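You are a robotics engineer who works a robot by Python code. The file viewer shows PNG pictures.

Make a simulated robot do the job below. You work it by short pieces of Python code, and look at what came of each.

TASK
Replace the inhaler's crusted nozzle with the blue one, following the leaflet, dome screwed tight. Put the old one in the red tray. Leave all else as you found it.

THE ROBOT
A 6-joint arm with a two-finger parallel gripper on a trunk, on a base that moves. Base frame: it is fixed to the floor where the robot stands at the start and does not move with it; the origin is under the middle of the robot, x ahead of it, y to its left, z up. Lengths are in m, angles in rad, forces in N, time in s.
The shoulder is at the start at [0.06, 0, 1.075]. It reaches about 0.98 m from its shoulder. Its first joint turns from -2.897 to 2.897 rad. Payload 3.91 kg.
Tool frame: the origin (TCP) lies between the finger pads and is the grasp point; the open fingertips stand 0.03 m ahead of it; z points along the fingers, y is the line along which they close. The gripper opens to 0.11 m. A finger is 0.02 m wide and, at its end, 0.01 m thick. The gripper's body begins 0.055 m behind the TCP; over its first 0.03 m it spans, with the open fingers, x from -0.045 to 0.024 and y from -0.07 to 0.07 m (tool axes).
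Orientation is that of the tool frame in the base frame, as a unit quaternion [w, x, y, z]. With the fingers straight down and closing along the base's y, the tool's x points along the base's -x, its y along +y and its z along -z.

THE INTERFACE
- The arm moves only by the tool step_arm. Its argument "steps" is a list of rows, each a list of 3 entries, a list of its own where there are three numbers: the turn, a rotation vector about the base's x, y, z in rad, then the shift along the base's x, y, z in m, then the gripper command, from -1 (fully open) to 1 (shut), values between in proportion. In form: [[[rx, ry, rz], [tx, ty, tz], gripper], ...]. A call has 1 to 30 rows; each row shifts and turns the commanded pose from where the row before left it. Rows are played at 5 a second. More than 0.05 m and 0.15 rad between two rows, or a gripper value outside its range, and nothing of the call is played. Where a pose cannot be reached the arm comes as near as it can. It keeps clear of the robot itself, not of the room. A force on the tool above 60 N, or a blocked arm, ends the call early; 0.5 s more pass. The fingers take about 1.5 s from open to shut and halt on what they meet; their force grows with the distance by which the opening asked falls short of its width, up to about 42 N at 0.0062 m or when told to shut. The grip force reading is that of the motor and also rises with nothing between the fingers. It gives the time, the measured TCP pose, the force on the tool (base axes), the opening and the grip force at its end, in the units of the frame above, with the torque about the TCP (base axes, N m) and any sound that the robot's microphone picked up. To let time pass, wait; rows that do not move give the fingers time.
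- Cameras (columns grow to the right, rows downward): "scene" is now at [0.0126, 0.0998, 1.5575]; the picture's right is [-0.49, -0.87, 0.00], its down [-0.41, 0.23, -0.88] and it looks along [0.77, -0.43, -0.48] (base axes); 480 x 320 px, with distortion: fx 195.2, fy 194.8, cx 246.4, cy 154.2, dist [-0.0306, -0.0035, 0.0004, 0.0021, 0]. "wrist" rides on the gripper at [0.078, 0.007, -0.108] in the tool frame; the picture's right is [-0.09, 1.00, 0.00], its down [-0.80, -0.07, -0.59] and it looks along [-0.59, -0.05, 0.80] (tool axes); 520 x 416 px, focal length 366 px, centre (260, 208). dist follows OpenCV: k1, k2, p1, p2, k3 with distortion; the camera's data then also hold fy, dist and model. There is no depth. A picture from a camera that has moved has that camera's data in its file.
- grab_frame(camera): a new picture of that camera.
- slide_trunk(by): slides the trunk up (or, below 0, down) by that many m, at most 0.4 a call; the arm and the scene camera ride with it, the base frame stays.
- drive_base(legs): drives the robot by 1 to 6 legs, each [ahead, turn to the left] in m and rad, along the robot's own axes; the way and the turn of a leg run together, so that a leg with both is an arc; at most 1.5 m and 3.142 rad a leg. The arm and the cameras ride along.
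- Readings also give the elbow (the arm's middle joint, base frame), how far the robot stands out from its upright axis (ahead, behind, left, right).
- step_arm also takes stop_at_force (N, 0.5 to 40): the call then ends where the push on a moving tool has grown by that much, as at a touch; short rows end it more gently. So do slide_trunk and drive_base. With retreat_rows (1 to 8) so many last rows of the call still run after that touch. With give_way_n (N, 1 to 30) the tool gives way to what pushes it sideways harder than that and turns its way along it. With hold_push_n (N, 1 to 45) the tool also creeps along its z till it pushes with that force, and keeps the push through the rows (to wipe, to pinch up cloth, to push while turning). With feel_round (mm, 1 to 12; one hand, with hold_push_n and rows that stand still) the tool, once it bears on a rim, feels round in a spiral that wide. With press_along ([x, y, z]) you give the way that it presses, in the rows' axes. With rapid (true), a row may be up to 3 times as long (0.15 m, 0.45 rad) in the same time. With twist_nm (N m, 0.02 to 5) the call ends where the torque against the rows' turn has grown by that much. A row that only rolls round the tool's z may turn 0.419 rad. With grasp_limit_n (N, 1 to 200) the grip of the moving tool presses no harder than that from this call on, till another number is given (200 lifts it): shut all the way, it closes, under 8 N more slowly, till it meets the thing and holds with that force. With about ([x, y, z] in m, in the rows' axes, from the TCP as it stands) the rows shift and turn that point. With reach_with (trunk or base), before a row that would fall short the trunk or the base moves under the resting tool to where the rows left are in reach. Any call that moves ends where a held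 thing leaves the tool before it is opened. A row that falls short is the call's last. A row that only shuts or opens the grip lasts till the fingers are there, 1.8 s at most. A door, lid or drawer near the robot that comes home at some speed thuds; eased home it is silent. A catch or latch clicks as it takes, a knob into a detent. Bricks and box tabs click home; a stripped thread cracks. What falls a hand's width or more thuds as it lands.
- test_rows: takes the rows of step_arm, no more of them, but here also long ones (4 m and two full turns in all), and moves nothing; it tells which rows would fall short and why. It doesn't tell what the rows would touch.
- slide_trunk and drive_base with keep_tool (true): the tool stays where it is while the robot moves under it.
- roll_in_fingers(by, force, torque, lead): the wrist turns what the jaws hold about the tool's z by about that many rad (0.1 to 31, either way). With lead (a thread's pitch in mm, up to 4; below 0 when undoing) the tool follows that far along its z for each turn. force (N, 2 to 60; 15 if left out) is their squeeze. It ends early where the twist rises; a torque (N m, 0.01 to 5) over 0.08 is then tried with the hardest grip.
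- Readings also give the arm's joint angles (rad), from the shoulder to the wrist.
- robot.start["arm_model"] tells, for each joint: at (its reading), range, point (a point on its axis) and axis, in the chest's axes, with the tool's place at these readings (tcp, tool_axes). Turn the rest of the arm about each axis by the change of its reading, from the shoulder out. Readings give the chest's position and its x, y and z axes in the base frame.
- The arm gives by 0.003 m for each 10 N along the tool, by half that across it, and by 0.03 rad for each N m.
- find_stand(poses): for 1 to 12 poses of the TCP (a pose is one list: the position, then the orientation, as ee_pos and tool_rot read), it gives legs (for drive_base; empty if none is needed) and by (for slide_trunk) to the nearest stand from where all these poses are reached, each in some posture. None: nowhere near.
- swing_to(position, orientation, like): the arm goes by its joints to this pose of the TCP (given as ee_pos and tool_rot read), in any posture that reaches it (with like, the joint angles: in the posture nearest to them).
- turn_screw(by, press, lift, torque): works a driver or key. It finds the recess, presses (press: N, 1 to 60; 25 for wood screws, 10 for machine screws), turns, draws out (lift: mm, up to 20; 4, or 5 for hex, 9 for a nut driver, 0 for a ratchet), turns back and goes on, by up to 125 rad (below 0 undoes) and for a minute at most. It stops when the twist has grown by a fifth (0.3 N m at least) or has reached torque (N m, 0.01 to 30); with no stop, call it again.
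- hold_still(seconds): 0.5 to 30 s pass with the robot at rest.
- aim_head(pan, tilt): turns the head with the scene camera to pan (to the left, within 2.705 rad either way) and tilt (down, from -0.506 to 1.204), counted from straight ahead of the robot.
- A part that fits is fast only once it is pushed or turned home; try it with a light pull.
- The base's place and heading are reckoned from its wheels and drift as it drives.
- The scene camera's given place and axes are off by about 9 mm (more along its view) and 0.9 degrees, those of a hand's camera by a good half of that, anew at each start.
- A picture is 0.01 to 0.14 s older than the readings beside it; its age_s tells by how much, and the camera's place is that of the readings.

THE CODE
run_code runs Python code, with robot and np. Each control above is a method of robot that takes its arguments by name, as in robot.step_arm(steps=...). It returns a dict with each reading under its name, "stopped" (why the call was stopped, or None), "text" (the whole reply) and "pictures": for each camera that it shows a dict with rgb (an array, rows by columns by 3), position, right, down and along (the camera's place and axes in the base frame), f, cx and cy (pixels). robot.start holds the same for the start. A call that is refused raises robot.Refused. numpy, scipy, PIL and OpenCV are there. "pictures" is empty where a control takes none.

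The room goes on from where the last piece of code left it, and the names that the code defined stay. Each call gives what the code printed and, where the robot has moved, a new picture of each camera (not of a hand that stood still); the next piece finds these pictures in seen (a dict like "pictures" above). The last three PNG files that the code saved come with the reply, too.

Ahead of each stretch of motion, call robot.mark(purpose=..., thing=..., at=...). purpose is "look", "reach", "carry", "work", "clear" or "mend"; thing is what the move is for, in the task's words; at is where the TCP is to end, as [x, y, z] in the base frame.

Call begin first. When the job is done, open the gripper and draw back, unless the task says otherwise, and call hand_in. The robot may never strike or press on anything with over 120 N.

Request:
begin()

```text
The code runs in /workdir/runs/start0.
t: 0.0
ee_pos: [0.2031, -0.4148, 1.1819]
tool_rot: [0.0, 0.0, 1.0, 0.0]
ft_force: [0.0, 0.7, -0.4]
wrist_torque: [0.04, -0.02, -0.02]
gripper_width: 0.11
finger_force: 0.1
joint angles: [1.239, 0.096, 0.0, 1.798, 0.0, 1.248, -1.239]
elbow: [0.085, -0.0719, 1.4695]
trunk travel left (down, up): [-0.5, 0.11]
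robot x, y, heading: [-0.0011, 0.0013, -0.004]
stands out: [0.26, 0.26, 0.263, 0.485]
chest position: [0.001, 0.0008, 1.0746]
chest axes: [[1.0, 0.0, 0.0], [0.0, 1.0, 0.0], [0.0, 0.0, 1.0]]
head pan, tilt: [-0.513, 0.496]
at 0 s; pictures: scene, wrist
```

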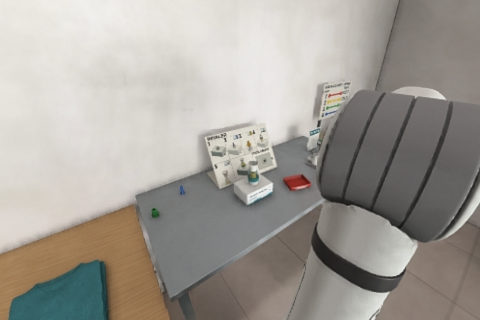

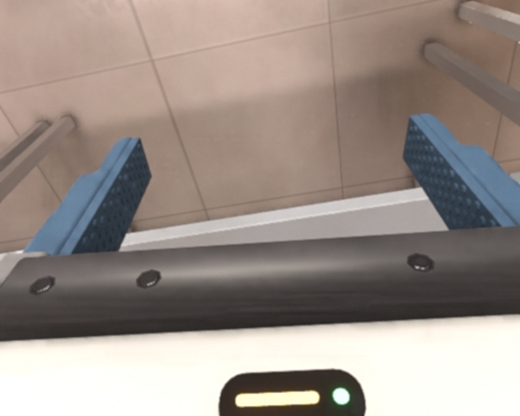

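```python
from PIL import Image
import cv2, json
print(robot.start.keys())
print({k:v for k,v in robot.start.items() if k not in('pictures','text')})
p=robot.start['pictures']['scene']
print({k:v for k,v in p.items() if k!='rgb'})
print({k:v for k,v in robot.start['pictures']['wrist'].items() if k!='rgb'})
def crop(p,box,s,name):
    im=Image.fromarray(p['rgb'] if isinstance(p,dict) else p).crop(box)
    im=im.resize((int(im.width*s),int(im.height*s)),Image.BICUBIC); im.save(name)
crop(p,(130,70,370,250),5,'a.png')
```

```text
dict_keys(['stopped', 'text', 't', 'ee_pos', 'tool_rot', 'ft_force', 'wrist_torque', 'gripper_width', 'finger_force', 'joint angles', 'elbow', 'trunk travel left (down, up)', 'robot x, y, heading', 'stands out', 'chest position', 'chest axes', 'head pan, tilt', 'pictures', 'arm_model'])
{'stopped': None, 't': 0.0, 'ee_pos': [0.2031, -0.4148, 1.1819], 'tool_rot': [0.0, 0.0, 1.0, 0.0], 'ft_force': [0.0, 0.7, -0.4], 'wrist_torque': [0.04, -0.02, -0.02], 'gripper_width': 0.11, 'finger_force': 0.1, 'joint angles': [1.239, 0.096, 0.0, 1.798, 0.0, 1.248, -1.239], 'elbow': [0.085, -0.0719, 1.4695], 'trunk travel left (down, up)': [-0.5, 0.11], 'robot x, y, heading': [-0.0011, 0.0013, -0.004], 'stands out': [0.26, 0.26, 0.263, 0.485], 'chest position': [0.001, 0.0008, 1.0746], 'chest axes': [[1.0, 0.0, 0.0], [0.0, 1.0, 0.0], [0.0, 0.0, 1.0]], 'head pan, tilt': [-0.513, 0.496], 'arm_model': {'at': [1.23866, 0.09669, 0.0, 1.79734, 0.0, 1.24756, -1.23866], 'range': [[-2.86234, 2.86234], [-1.46608, 2.05949], [0.0, 0.0], [0.03491, 2.56563], [-2.86234, 2.86234], [-2.00713, 2.00713], [-3.00197, 3.00197]], 'point': [[0.06, 0.0, -0.1598], [0.06, 0.0, 0.0002], [0.0638, -0.0109, 0.1196], [0.0849, -0.072, 0.3946], [0.1254, -0.1895, 0.3929], [0.2032, -0.415, 0.313], [0.2032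, -0.4151, 0.243]], 'axis': [[0.0, 0.0, -1.0], [0.9453, 0.3261, 0.0], [0.0, 0.0, 0.0], [0.9453, 0.3261, 0.0], [0.3092, -0.8964, -0.3175], [0.9453, 0.3261, -0.0001], [-0.0001, -0.0001, -1.0]], 'slides': [False, False, False, False, False, False, False], 'tcp': [0.2032, -0.4151, 0.108], 'tool_axes': [[-1.0, 0.0, 0.0001], [0.0, 1.0, -0.0001], [-0.0001, -0.0001, -1.0]]}}
{'position': array([0.0126, 0.0998, 1.5575]), 'right': array([-0.491 , -0.8711,  0.    ]), 'down': array([-0.4147,  0.2338, -0.8794]), 'along': array([ 0.7661, -0.4318, -0.4761]), 'f': 195.2, 'cx': 246.4, 'cy': 154.2, 'fy': 194.8, 'dist': array([-0.0306, -0.0035,  0.0004,  0.0021,  0.    ]), 'model': 'radial', 'age_s': 0.132}
{'position': array([ 0.1244, -0.4081,  1.2908]), 'right': array([0.0875, 0.9961, 0.0011]), 'down': array([ 0.8012, -0.071 ,  0.594 ]), 'along': array([ 0.5918, -0.0511, -0.8044]), 'f': 365.9, 'cx': 260.0, 'cy': 208.0, 'age_s': 0.121}
at 0 s; pictures: a.png
```

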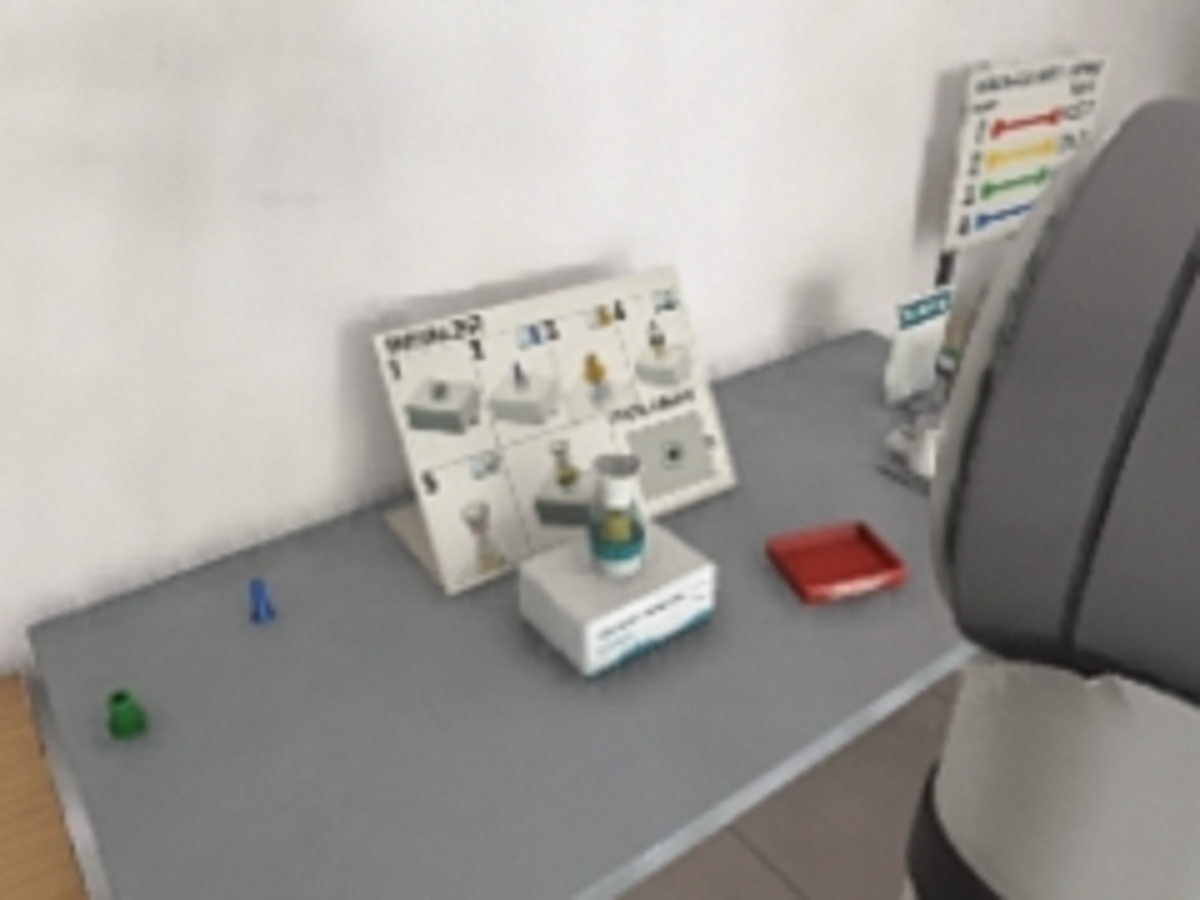

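```python
from scipy.spatial.transform import Rotation as Rot
def ray(p,u,v):
    fx=p['f']; fy=p.get('fy',fx)
    if 'dist' in p and p['dist'] is not None:
        K=np.array([[fx,0,p['cx']],[0,fy,p['cy']],[0,0,1]])
        x,y=cv2.undistortPoints(np.array([[[u,v]]],float),K,np.array(p['dist'],float))[0,0]
    else: x,y=(u-p['cx'])/fx,(v-p['cy'])/fy
    d=np.array(p['along'])+x*np.array(p['right'])+y*np.array(p['down'])
    return np.array(p['position'],float),d/np.linalg.norm(d)
def onz(p,u,v,z):
    o,d=ray(p,u,v); return o+d*(z-o[2])/d[2]
def proj(p,X):
    X=np.atleast_2d(X)-p['position']
    c=np.stack([X@p['right'],X@p['down'],X@p['along']],1)
    fx=p['f']; fy=p.get('fy',fx)
    K=np.array([[fx,0,p['cx']],[0,fy,p['cy']],[0,0,1]])
    uv,_=cv2.projectPoints(c,np.zeros(3),np.zeros(3),K,np.array(p.get('dist',np.zeros(5)),float))
    return uv[:,0]
def tri(obs):
    A=np.zeros((3,3));b=np.zeros(3)
    for p,u,v in obs:
        o,d=ray(p,u,v);M=np.eye(3)-np.outer(d,d);A+=M;b+=M@o
    X=np.linalg.solve(A,b)
    return X,[np.round(proj(p,X)[0]-[u,v],1) for p,u,v in obs]
np.set_printoptions(precision=4,suppress=True)
S0=robot.start['pictures']['scene'];W0=robot.start['pictures']['wrist']
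for z in (0.65,0.7,0.75,0.8,0.85,0.9):
    print(z,onz(S0,170,297,z),onz(S0,322,200,z),onz(W0,130,243,z),onz(W0,415,198,z))
    print('   inh',onz(S0,247,205,z),'blue',onz(S0,182.5,194,z),'green',onz(S0,155,217,z),'tray',onz(S0,297,184,z),'corner',onz(S0,135,196,z),onz(S0,302,136,z))
crop(S0,(0,0,480,320),3,'a.png');crop(W0,(0,0,520,416),2,'b.png')
```

```text
0.65 [0.5331 0.1757 0.65  ] [ 0.6461 -0.8494  0.65  ] [ 0.6704 -0.7609  0.65  ] [ 0.5986 -0.1168  0.65  ]
   inh [ 0.8564 -0.3801  0.65  ] blue [ 1.177  -0.0337  0.65  ] green [1.0401 0.1688 0.65  ] tray [ 0.8672 -0.8243  0.65  ] corner [1.3187 0.2687 0.65  ] [ 1.545  -1.5182  0.65  ]
0.7 [0.5045 0.1715 0.7   ] [ 0.6112 -0.7971  0.7   ] [ 0.6278 -0.7334  0.7   ] [ 0.5616 -0.1396  0.7   ]
   inh [ 0.8099 -0.3537  0.7   ] blue [ 1.1129 -0.0264  0.7   ] green [0.9835 0.165  0.7   ] tray [ 0.8201 -0.7734  0.7   ] corner [1.2467 0.2594 0.7   ] [ 1.4606 -1.429   0.7   ]
0.75 [0.4758 0.1673 0.75  ] [ 0.5763 -0.7448  0.75  ] [ 0.5852 -0.7058  0.75  ] [ 0.5246 -0.1623  0.75  ]
   inh [ 0.7634 -0.3272  0.75  ] blue [ 1.0487 -0.019   0.75  ] green [0.9269 0.1612 0.75  ] tray [ 0.773  -0.7225  0.75  ] corner [1.1748 0.2501 0.75  ] [ 1.3762 -1.3399  0.75  ]
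0.8 [0.4471 0.1631 0.8   ] [ 0.5414 -0.6925  0.8   ] [ 0.5426 -0.6783  0.8   ] [ 0.4876 -0.185   0.8   ]
   inh [ 0.717  -0.3008  0.8   ] blue [ 0.9846 -0.0116  0.8   ] green [0.8703 0.1574 0.8   ] tray [ 0.7259 -0.6716  0.8   ] corner [1.1028 0.2408 0.8   ] [ 1.2917 -1.2508  0.8   ]
0.85 [0.4184 0.159  0.85  ] [ 0.5065 -0.6402  0.85  ] [ 0.5    -0.6508  0.85  ] [ 0.4506 -0.2077  0.85  ]
   inh [ 0.6705 -0.2744  0.85  ] blue [ 0.9204 -0.0043  0.85  ] green [0.8137 0.1536 0.85  ] tray [ 0.6788 -0.6206  0.85  ] corner [1.0309 0.2315 0.85  ] [ 1.2073 -1.1616  0.85  ]
0.9 [0.3897 0.1548 0.9   ] [ 0.4716 -0.5879  0.9   ] [ 0.4574 -0.6233  0.9   ] [ 0.4136 -0.2305  0.9   ]
   inh [ 0.624  -0.2479  0.9   ] blue [0.8563 0.0031 0.9   ] green [0.7571 0.1498 0.9   ] tray [ 0.6318 -0.5697  0.9   ] corner [0.9589 0.2222 0.9   ] [ 1.1229 -1.0725  0.9   ]
at 0 s; pictures: a.png, b.png
```

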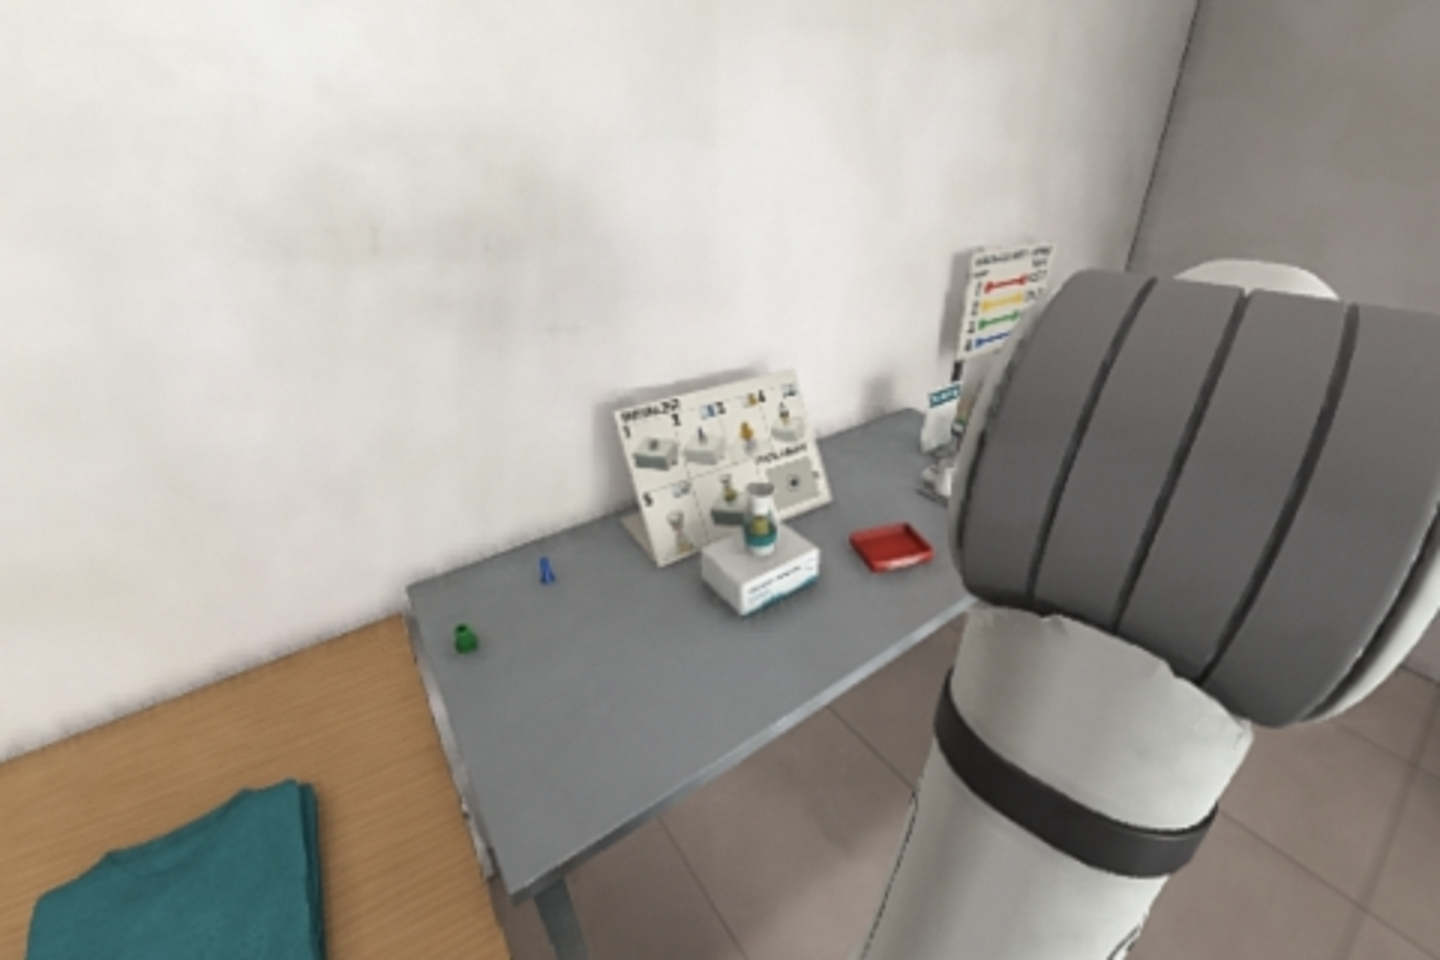

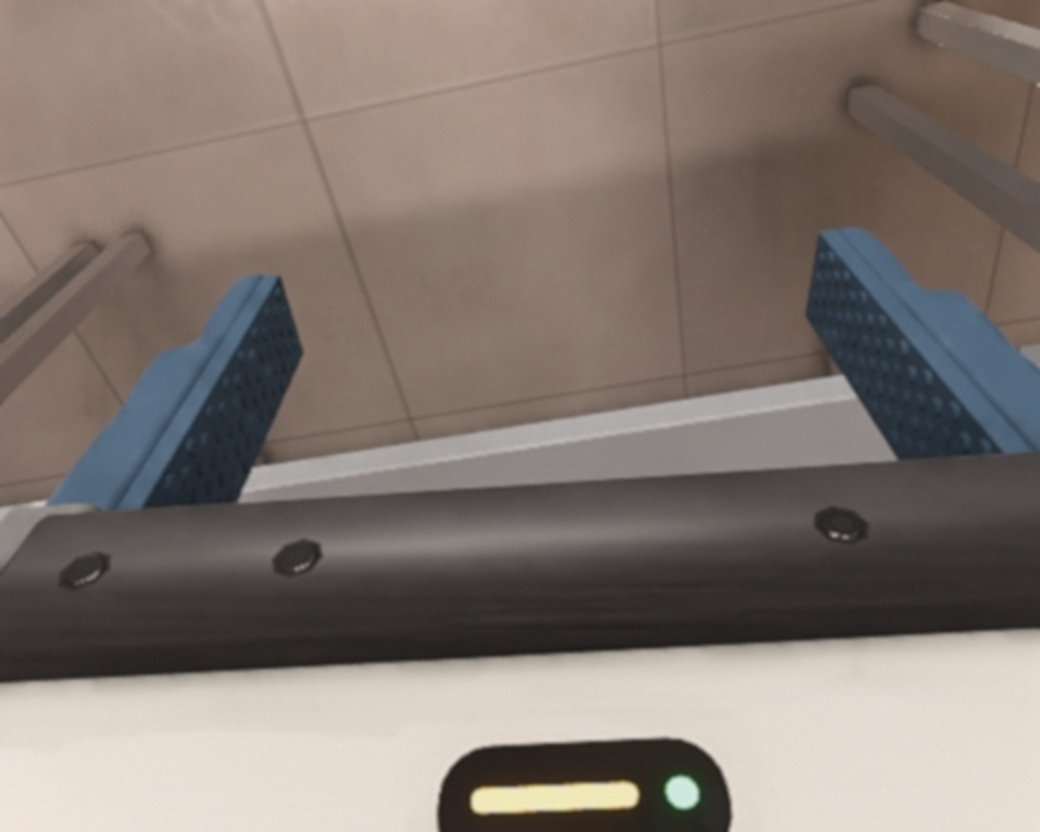

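```python
am=robot.start['arm_model']
P=np.array(am['point']);AX=np.array(am['axis']);Q0=np.array(am['at'])
def fk(q,chest=np.array([0,0,1.0746]),Rc=np.eye(3),pts=False):
    R=np.eye(3);t=np.zeros(3);out=[]
    for i in range(7):
        out.append(Rc@(R@P[i]+t)+chest)
        if np.linalg.norm(AX[i])<.5: continue
        Ri=Rot.from_rotvec(AX[i]/np.linalg.norm(AX[i])*(q[i]-Q0[i])).as_matrix()
        ti=P[i]-Ri@P[i]
        t=R@ti+t;R=R@Ri
    p=Rc@(R@np.array(am['tcp'])+t)+chest;Rt=Rc@R@np.array(am['tool_axes']).T
    return (p,Rt,out) if pts else (p,Rt)
for q4 in (0.035,0.1,0.3,0.5,0.8):
    q=Q0.copy();q[3]=q4
    _,_,o=fk(q,pts=True);print(q4,np.linalg.norm(o[5]-o[1]))
D=[0,0,1,0]
print(robot.find_stand(poses=[[0.98,-0.01,0.84]+D,[0.76,-0.34,0.9]+D,[0.76,-0.34,1.1]+D,[0.726,-0.67,0.84]+D])['text'])
print(robot.find_stand(poses=[[0.98,-0.01,0.84]+D,[0.76,-0.34,0.9]+D,[0.76,-0.34,1.1]+D])['text'])
z=0.8
for n,(u,v) in dict(boxFL=(247.5,205),boxFR=(273,192.5),boxBL=(234.5,193),leafL=(219.5,188.5),leafR=(277,167),legs=(207,174)).items(): print(n,onz(S0,u,v,z))
print(onz(W0,431,49,0),onz(W0,467,11,0),onz(W0,68,122,0))
```

```text
0.035 0.7710752826318233
0.1 0.7726887688230438
0.3 0.7725396950395181
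0.5 0.7646832058723595
0.8 0.7386405634592552
legs: [[0.0, -0.541], [0.4373, 0.0], [0.0, 0.541]]
by: 0.1
legs: [[0.0, -0.541], [0.4373, 0.0], [0.0, 0.541]]
by: 0.1
boxFL [ 0.7156 -0.3032  0.8   ]
boxFR [ 0.7332 -0.4889  0.8   ]
boxBL [ 0.8421 -0.2861  0.8   ]
leafL [ 0.9256 -0.2244  0.8   ]
leafR [ 0.9517 -0.6848  0.8   ]
legs [ 1.115  -0.2104  0.8   ]
[0.4702 0.1331 0.    ] [0.3656 0.2245 0.    ] [ 0.613  -1.1694  0.    ]
at 0 s; pictures: scene, wrist
```

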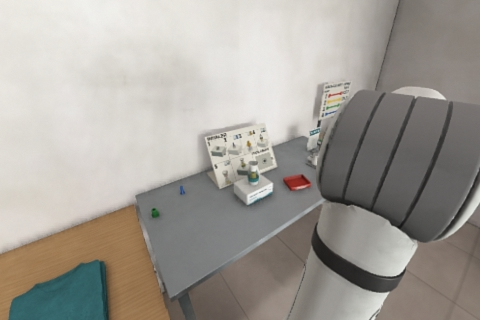

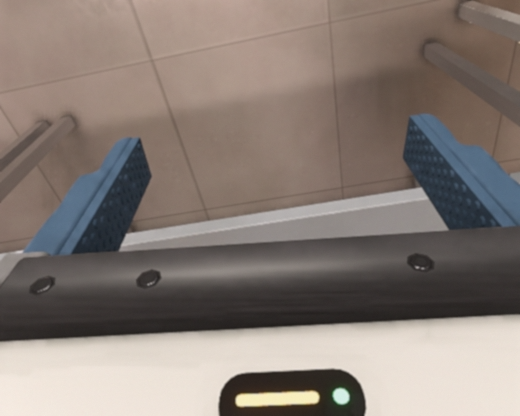

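```python
robot.mark(purpose="look",thing="floor and table edge ahead of the base",at=[0.2031,-0.4148,1.1819])
r=robot.aim_head(pan=0.0,tilt=1.1)
print(r['text'])
S1=robot.grab_frame(camera='scene')['pictures']['scene']
crop(S1,(0,0,480,320),3,'a.png')
```

```text
t: 1.4
ee_pos: [0.203, -0.4148, 1.1819]
tool_rot: [0.0, 0.0, 1.0, 0.0]
ft_force: [-0.4, -0.3, 0.0]
wrist_torque: [0.0, 0.02, 0.02]
gripper_width: 0.11
finger_force: 0.2
joint angles: [1.239, 0.096, 0.0, 1.798, 0.0, 1.248, -1.239]
elbow: [0.085, -0.0719, 1.4695]
trunk travel left (down, up): [-0.5, 0.11]
robot x, y, heading: [-0.0011, 0.0013, -0.004]
stands out: [0.26, 0.26, 0.263, 0.485]
chest position: [0.001, 0.0008, 1.0746]
chest axes: [[1.0, 0.0, 0.0], [0.0, 1.0, 0.0], [0.0, 0.0, 1.0]]
head pan, tilt: [-0.002, 1.1]
at 1 s; pictures: scene, wrist, a.png
```

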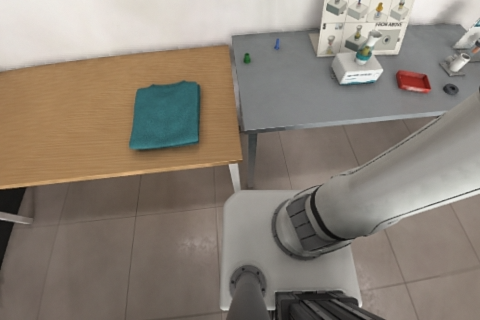

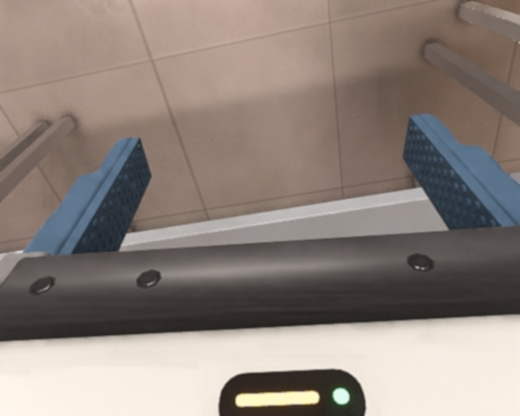

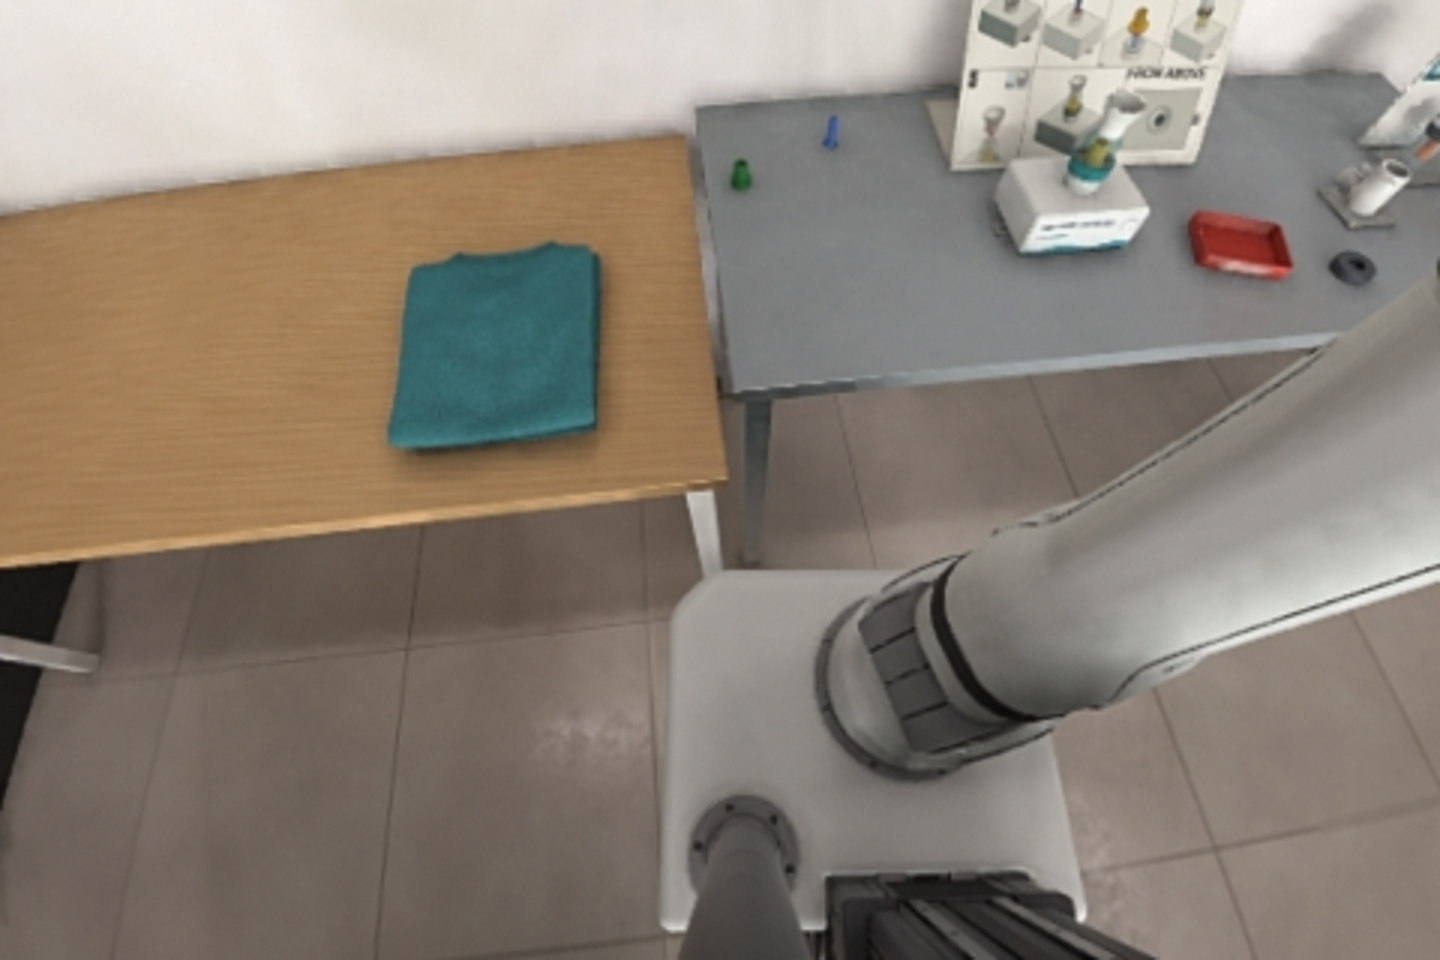

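```python
print({k:v for k,v in S1.items() if k!='rgb'})
for z in (0.87,0.9,0.915): print(z,[onz(S1,u/3,v/3,z) for u,v in [(800,571),(670,700),(1083,900),(665,925)]])
print('leg foot',onz(S1,753/3,560/3,0))
for z in (0.75,0.78,0.8,0.82,0.85):
    print(z,[onz(S1,u/3,v/3,z)[:2] for u,v in [(733,392),(1330,334),(697,107),(830,147),(741,186),(1240,250),(1020,254),(1122,248),(725,480),(952,168),(1195,163)]])
print([onz(S1,u/3,v/3,0.77) for u,v in [(747,402),(772,402)]])
```

```text
{'position': array([-0.0076,  0.1499,  1.5042]), 'right': array([-0.0011, -1.    ,  0.    ]), 'down': array([-0.8912,  0.001 , -0.4537]), 'along': array([ 0.4537, -0.0005, -0.8912]), 'f': 195.2, 'cx': 246.4, 'cy': 154.2, 'fy': 194.8, 'dist': array([-0.0306, -0.0035,  0.0004,  0.0021,  0.    ]), 'model': 'radial', 'age_s': 0.128}
0.87 [array([0.1798, 0.0822, 0.87  ]), array([0.0453, 0.2201, 0.87  ]), array([-0.1271, -0.158 ,  0.87  ]), array([-0.1422,  0.2161,  0.87  ])]
0.9 [array([0.1709, 0.0854, 0.9   ]), array([0.0428, 0.2168, 0.9   ]), array([-0.1214, -0.1435,  0.9   ]), array([-0.1358,  0.213 ,  0.9   ])]
0.915 [array([0.1665, 0.087 , 0.915 ]), array([0.0415, 0.2151, 0.915 ]), array([-0.1186, -0.1362,  0.915 ]), array([-0.1326,  0.2114,  0.915 ])]
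leg foot [0.467  0.1128 0.    ]
0.75 [array([0.4987, 0.1589]), array([ 0.6209, -0.85  ]), array([1.2302, 0.2396]), array([ 1.0936, -0.034 ]), array([0.9746, 0.1459]), array([ 0.8146, -0.7683]), array([ 0.7953, -0.3522]), array([ 0.8137, -0.5442]), array([0.3485, 0.1697]), array([ 1.0303, -0.2705]), array([ 1.0608, -0.7757])]
0.78 [array([0.4786, 0.1586]), array([ 0.5959, -0.8102]), array([1.181, 0.236]), array([ 1.0498, -0.0267]), array([0.9355, 0.146 ]), array([ 0.7819, -0.7317]), array([ 0.7634, -0.3322]), array([ 0.781 , -0.5166]), array([0.3344, 0.1689]), array([ 0.989 , -0.2538]), array([ 1.0183, -0.7389])]
0.8 [array([0.4651, 0.1583]), array([ 0.5792, -0.7837]), array([1.1481, 0.2337]), array([ 1.0206, -0.0219]), array([0.9095, 0.1462]), array([ 0.7601, -0.7074]), array([ 0.7421, -0.3189]), array([ 0.7592, -0.4982]), array([0.3249, 0.1684]), array([ 0.9615, -0.2427]), array([ 0.99  , -0.7144])]
0.82 [array([0.4517, 0.1581]), array([ 0.5626, -0.7572]), array([1.1153, 0.2313]), array([ 0.9914, -0.017 ]), array([0.8834, 0.1463]), array([ 0.7383, -0.683 ]), array([ 0.7208, -0.3056]), array([ 0.7375, -0.4798]), array([0.3155, 0.1679]), array([ 0.934 , -0.2315]), array([ 0.9616, -0.6898])]
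0.85 [array([0.4316, 0.1577]), array([ 0.5376, -0.7174]), array([1.0661, 0.2277]), array([ 0.9476, -0.0097]), array([0.8444, 0.1464]), array([ 0.7056, -0.6465]), array([ 0.6889, -0.2856]), array([ 0.7048, -0.4522]), array([0.3013, 0.1671]), array([ 0.8927, -0.2148]), array([ 0.9191, -0.653 ])]
[array([0.4674, 0.1378, 0.77  ]), array([0.4674, 0.1007, 0.77  ])]
at 1 s; pictures: none, as the robot has not moved
```

```python
from scipy.optimize import fsolve
def sim(legs,s=(-0.0011,0.0013,-0.004)):
    x,y,h=s;out=[]
    for a,t in legs:
        for k in range(50):
            h+=t/100;x+=a/50*np.cos(h);y+=a/50*np.sin(h);h+=t/100;out.append((x,y,h))
    return np.array(out)
f=lambda v:sim([[0,v[0]],[v[1],0],[0.2,0.104-v[0]]])[-1,:2]-[0.245,-0.2]
v=fsolve(f,[-1,0.15]);legs=[[0,float(v[0])],[float(v[1]),0],[0.2,float(0.104-v[0])]]
tr=sim(legs);print(legs,tr[-1])
n=np.array([np.cos(.117),np.sin(.117)]);e=np.array([0.452,0.158])
for c in [(0.18,0.215),(0.18,-0.15)]:
    w=tr[:,:2]+np.stack([c[0]*np.cos(tr[:,2])-c[1]*np.sin(tr[:,2]),c[0]*np.sin(tr[:,2])+c[1]*np.cos(tr[:,2])],1)
    print('edge clearance',-((w-e)@n).max(),'wood corner',np.linalg.norm(w-[0.32,0.168],axis=1).min())
print('leg',np.linalg.norm(tr[:,:2]-[0.467,0.113],axis=1).min(),np.linalg.norm(tr[:,:2]-[0.36,0.21],axis=1).min())
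robot.mark(purpose="reach",thing="inhaler",at=[0.49,-0.59,1.18])
r=robot.drive_base(legs=legs);print(r['text'])
r=robot.aim_head(pan=-0.5,tilt=0.75)
S2=robot.grab_frame(camera='scene')['pictures']['scene'];W2=robot.grab_frame(camera='wrist')['pictures']['wrist']
crop(S2,(0,0,480,320),3,'a.png')
```

```text
[[0, -1.0004465912898124], [0.14016405654283612, 0], [0.2, 1.1044465912898125]] [ 0.245 -0.2    0.1  ]
edge clearance 0.06113577112696752 wood corner 0.08144477264061835
edge clearance 0.0699511930185008 wood corner 0.35210828694806817
leg 0.38373558604851277 0.4166995993034324
t: 8.8
ee_pos: [0.4958, -0.5873, 1.1814]
tool_rot: [0.0, -0.053, 0.999, 0.0]
ft_force: [0.0, -0.3, 0.3]
wrist_torque: [0.01, 0.02, -0.01]
gripper_width: 0.11
finger_force: 0.1
joint angles: [1.239, 0.098, 0.0, 1.798, 0.0, 1.246, -1.237]
elbow: [0.3447, -0.2586, 1.4687]
trunk travel left (down, up): [-0.5, 0.11]
robot x, y, heading: [0.2505, -0.2002, 0.107]
stands out: [0.26, 0.26, 0.263, 0.485]
chest position: [0.249, -0.1965, 1.074]
chest axes: [[0.9942, 0.1074, -0.0001], [-0.1074, 0.9942, -0.0001], [0.0001, 0.0001, 1.0]]
head pan, tilt: [-0.002, 1.1]
at 10 s; pictures: scene, wrist, a.png
```

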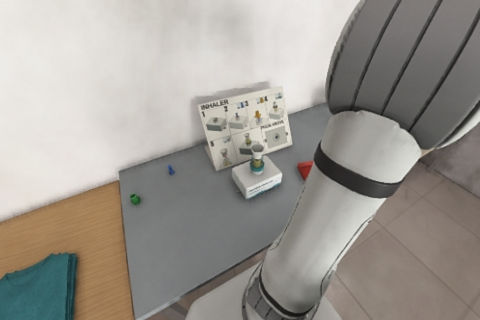

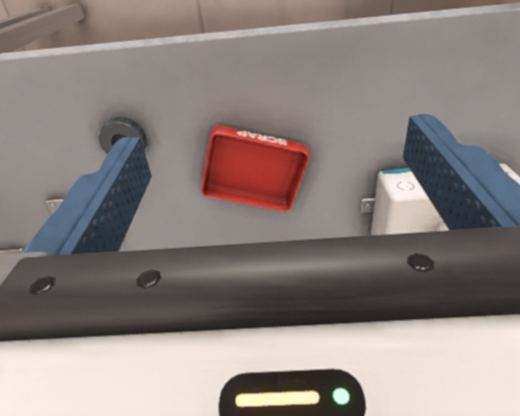

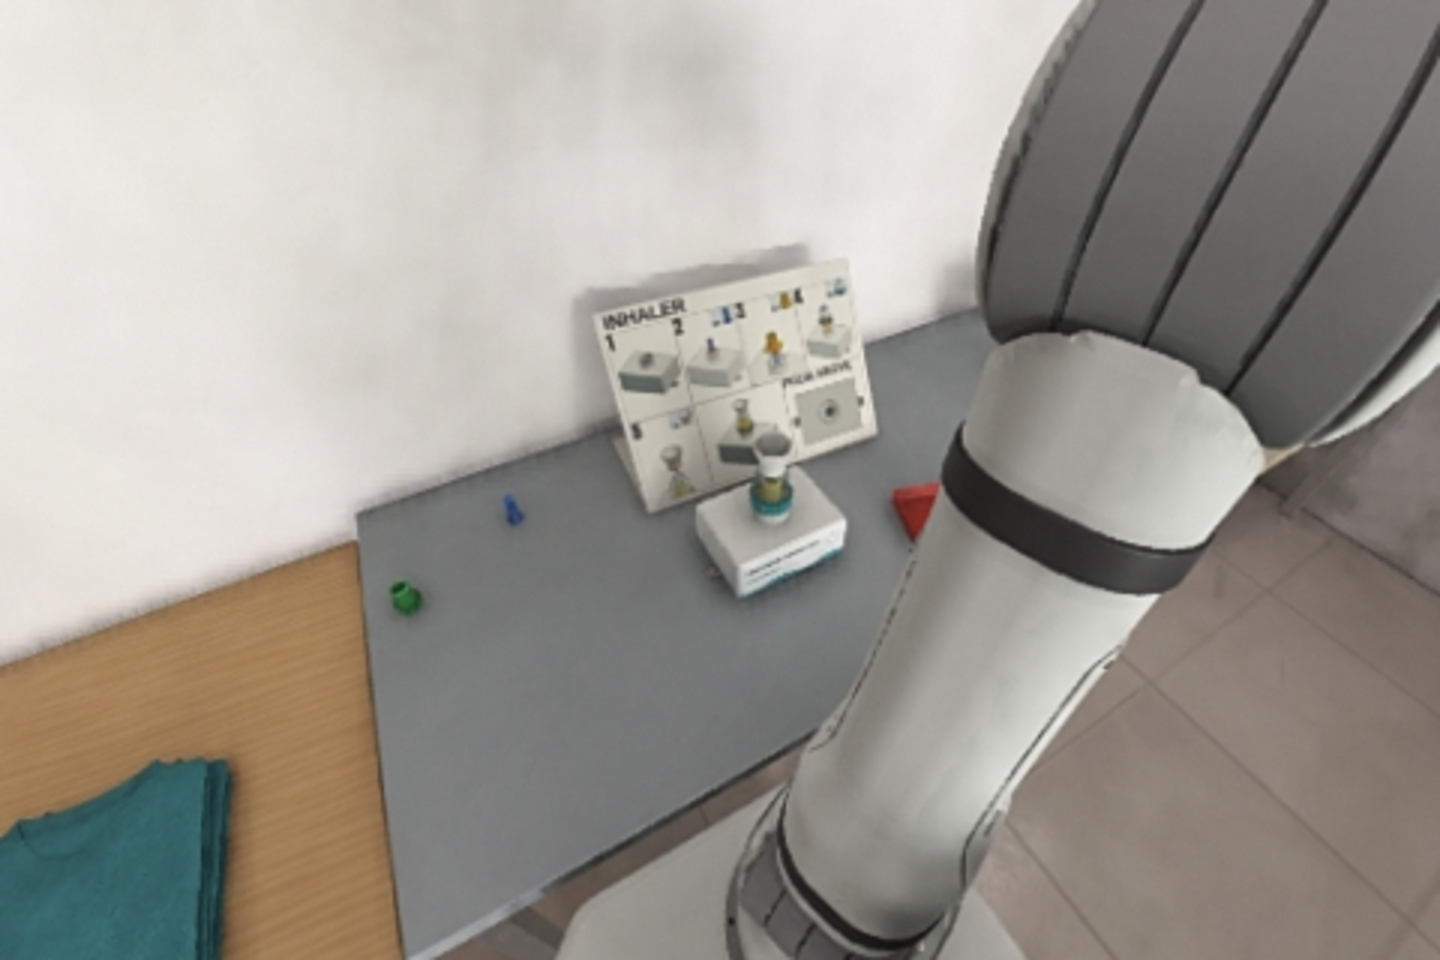

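```python
o=lambda p,u,v,s:(p,u/s-0.5+0.5/s,v/s-0.5+0.5/s)
print('blue',tri([o(S1,830,144,3),o(S2,515,519,3),(S0,182,193)]))
print('green',tri([o(S1,741,182,3),o(S2,407,605,3)]))
print('corner',tri([o(S1,697,107,3),o(S2,358,515,3),o(S0,408,586,3)]))
print('boxFL',tri([o(S1,1020,254,3),o(S2,741,596,3),o(S0,743,615,3)]))
print('mouth',tri([o(S1,1127,101,3),o(S2,772,445,3),o(S0,761,490,3)]))
print('cupbase',tri([o(S1,1085,183,3),o(S2,772,510,3),o(S0,762,549,3)]))
print('leafBL',tri([o(S1,952,168,3),o(S2,648,512,3),o(S0,658,565,3)]))
print('leafBR',tri([o(S1,1195,163,3),o(S2,877,432,3),o(S0,831,501,3)]))
print('leafTL',tri([o(S2,594,314,3),o(S0,614,410,3)]))
print('leafTR',tri([o(S2,847,259,3),o(S0,793,369,3)]))
print('tray',tri([o(S1,1240,242,3),o(S0,891,545,3),(W2,255,169)]))
crop(S2,(190,80,300,205),8,'a.png');crop(W2['rgb'][::-1,::-1].copy(),(0,150,520,416),2.5,'b.png')
```

```text
blue (array([0.8974, 0.0003, 0.8848]), [array([0. , 1.3]), array([-0. ,  0.4]), array([-0.4, -1.3])])
green (array([0.7897, 0.147 , 0.8989]), [array([0.3, 0.4]), array([-0.5, -0.3])])
corner (array([0.9971, 0.2226, 0.8862]), [array([0.4, 1.4]), array([-0.4,  0.1]), array([-0.4, -1.1])])
boxFL (array([ 0.646 , -0.2588,  0.8864]), [array([-0.1,  1. ]), array([0.3, 0.4]), array([-0.6, -1.1])])
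mouth (array([ 0.6982, -0.3203,  1.083 ]), [array([-0.4,  1.4]), array([0.7, 0.9]), array([-0.8, -1.5])])
cupbase (array([ 0.7016, -0.3276,  0.9639]), [array([-0.9,  1.3]), array([0.8, 1. ]), array([-0.6, -1.8])])
leafBL (array([ 0.8253, -0.1853,  0.8959]), [array([-0.3,  0.9]), array([0.2, 0.5]), array([-0.2, -1.1])])
leafBR (array([ 0.8622, -0.6016,  0.8864]), [array([-0.6,  1. ]), array([0.6, 0.6]), array([-0.5, -1.2])])
leafTL (array([ 0.9803, -0.1805,  1.1398]), [array([0.4, 0.5]), array([-0.3, -0.4])])
leafTR (array([ 1.016 , -0.5952,  1.1344]), [array([0.4, 0.2]), array([-0.3, -0.1])])
tray (array([ 0.6552, -0.5873,  0.9002]), [array([0.4, 2.3]), array([-0.2, -0.5]), array([2.3, 5.7])])
at 10 s; pictures: a.png, b.png
```

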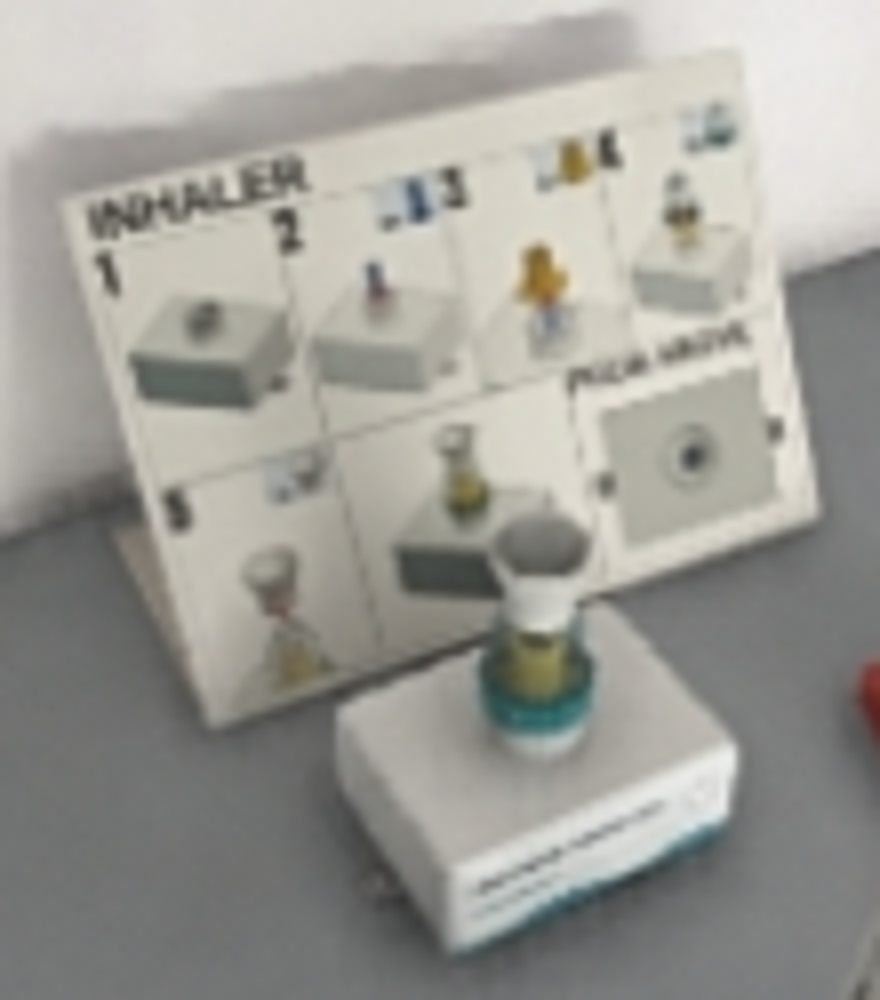

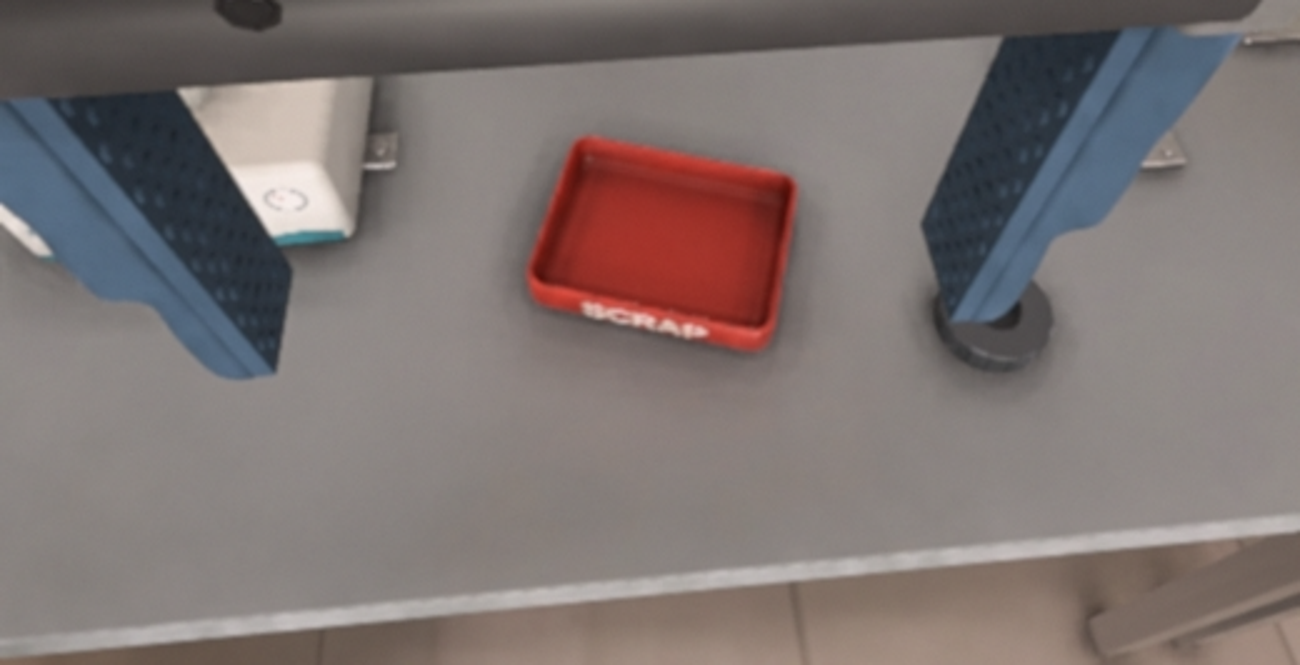

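```python
from scipy.spatial.transform import Slerp
from scipy.interpolate import PchipInterpolator
RD=Rot.from_quat([0,1,0,0])
def Rq(q): return Rot.from_quat([q[1],q[2],q[3],q[0]])
def ori(yaw,tilt=0): return Rot.from_euler('z',yaw)*Rot.from_euler('y',-tilt)*RD
ST={'r':r,'g':-1.0}
def G(w): return float(np.clip(1-2*w/0.11,-1,1))
def cur(): return np.array(ST['r']['ee_pos']),Rq(ST['r']['tool_rot'])
def rows_to(wps,R1=None,g=None,v=0.04,w=0.12,p0=None,R0=None,rspan=(0,1),gspan=(0,1),nmin=2):
    pc,Rc=cur(); p0=pc if p0 is None else np.array(p0); R0=Rc if R0 is None else R0
    R1=R0 if R1 is None else R1; g0=ST['g']; g=g0 if g is None else g
    pts=np.vstack([p0,np.atleast_2d(wps)]);d=np.r_[0,np.cumsum(np.linalg.norm(np.diff(pts,axis=0),axis=1)+1e-9)]
    f=PchipInterpolator(d/d[-1],pts);rv=(R1*R0.inv()).as_rotvec()
    n=nmin
    while True:
        t=np.linspace(0,1,n+1);s=0.35*t+0.65*(3*t**2-2*t**3)
        Pp=f(s);a=np.clip((s-rspan[0])/(rspan[1]-rspan[0]),0,1)
        dp=np.diff(Pp,axis=0);da=np.diff(a)
        if np.linalg.norm(dp,axis=1).max()<=v and da.max()*np.linalg.norm(rv)<=w: break
        n+=1
    b=np.clip((s-gspan[0])/(gspan[1]-gspan[0]),0,1)
    return [[(rv*da[i]).tolist(),dp[i].tolist(),float(g0+(g-g0)*b[i+1])] for i in range(n)]
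def show(r):
    print({k:r.get(k) for k in('t','stopped','ee_pos','tool_rot','ft_force','wrist_torque','gripper_width','finger_force','joint angles')})
    known=('t:','ee_pos','tool_rot','ft_force','wrist_torque','gripper_width','finger_force','joint angles','elbow','trunk travel','robot x','stands out','chest','head pan')
    for l in r['text'].split('\n'):
        if not l.startswith(known): print('  >',l)
def step(rows,**k):
    r=robot.step_arm(steps=rows,**k);ST['r']=r;ST['g']=rows[-1][2];show(r);return r
def still(n,g=None): return [[[0,0,0],[0,0,0],ST['g'] if g is None else g] for _ in range(n)]
def grab(c='wrist'): return robot.grab_frame(camera=c)['pictures'][c]
def up(p,name,s=2.5,box=(0,0,520,260)):
    im=Image.fromarray(p['rgb']).crop(box).rotate(180);im.resize((int(im.width*s),int(im.height*s)),Image.BICUBIC).save(name)
tgt=[0.69,-0.45,1.24]
rows=rows_to([tgt],ori(0.1,np.radians(29)))
print(robot.test_rows(steps=rows)['text'])
robot.mark(purpose="look",thing="leaflet",at=tgt)
r=step(rows)
W3=grab();up(W3,'a.png',3)
```

```text
every row is in reach
{'t': 12.1, 'stopped': None, 'ee_pos': [0.6904, -0.4514, 1.2417], 'tool_rot': [0.249, -0.049, 0.967, 0.012], 'ft_force': [0.3, -0.1, 0.0], 'wrist_torque': [0.02, 0.02, 0.03], 'gripper_width': 0.11, 'finger_force': 0.1, 'joint angles': [0.871, -0.035, 0.0, 1.855, 0.443, 1.026, -1.042]}
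  > joints allow a turn about the tool's z of: [4.014, -1.92]
at 12 s; pictures: scene, wrist, a.png
```

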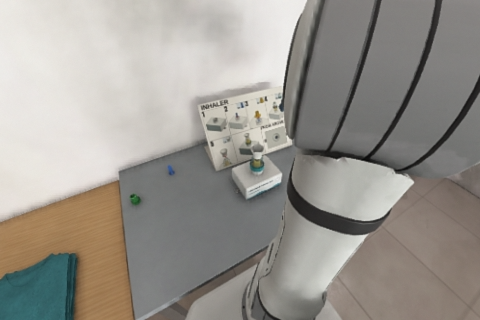

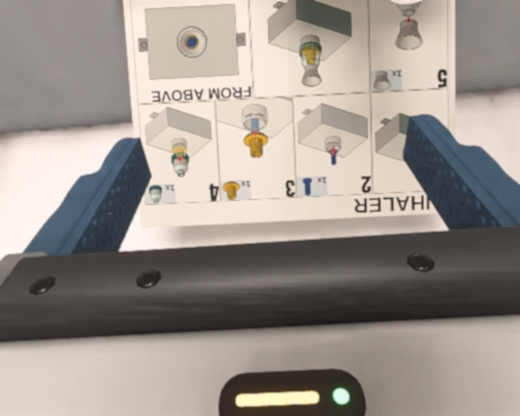

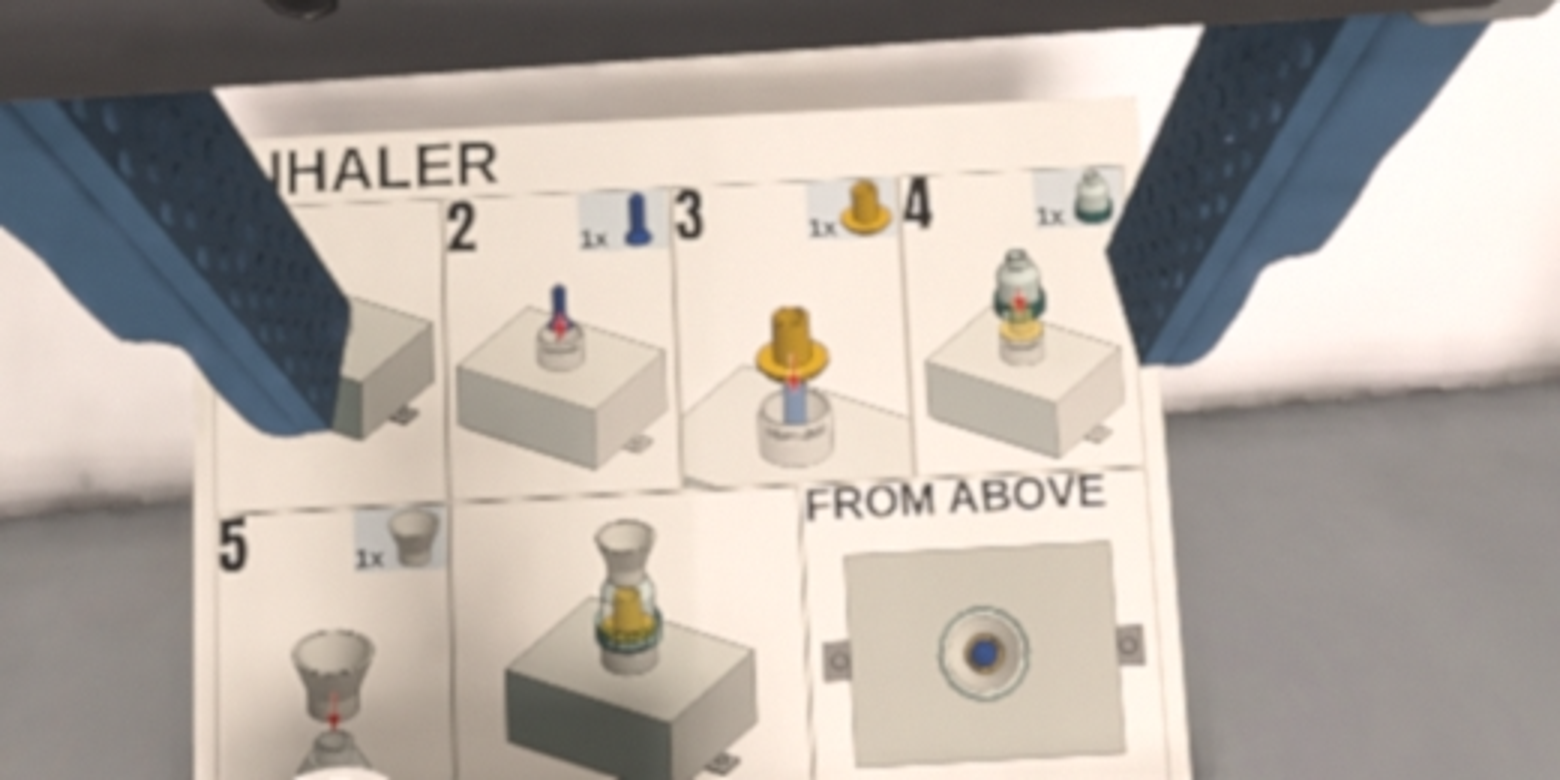

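```python
def avg(c='wrist',n=5):
    ps=[grab(c) for _ in range(n)];p=dict(ps[-1]);p['rgb']=np.mean([q['rgb'].astype(float) for q in ps],0).round().astype(np.uint8);return p
W3=avg()
up(W3,'a.png',6.5,(140,95,375,205));up(W3,'b.png',5,(135,0,455,110))
```

```text
at 12 s; pictures: a.png, b.png
```

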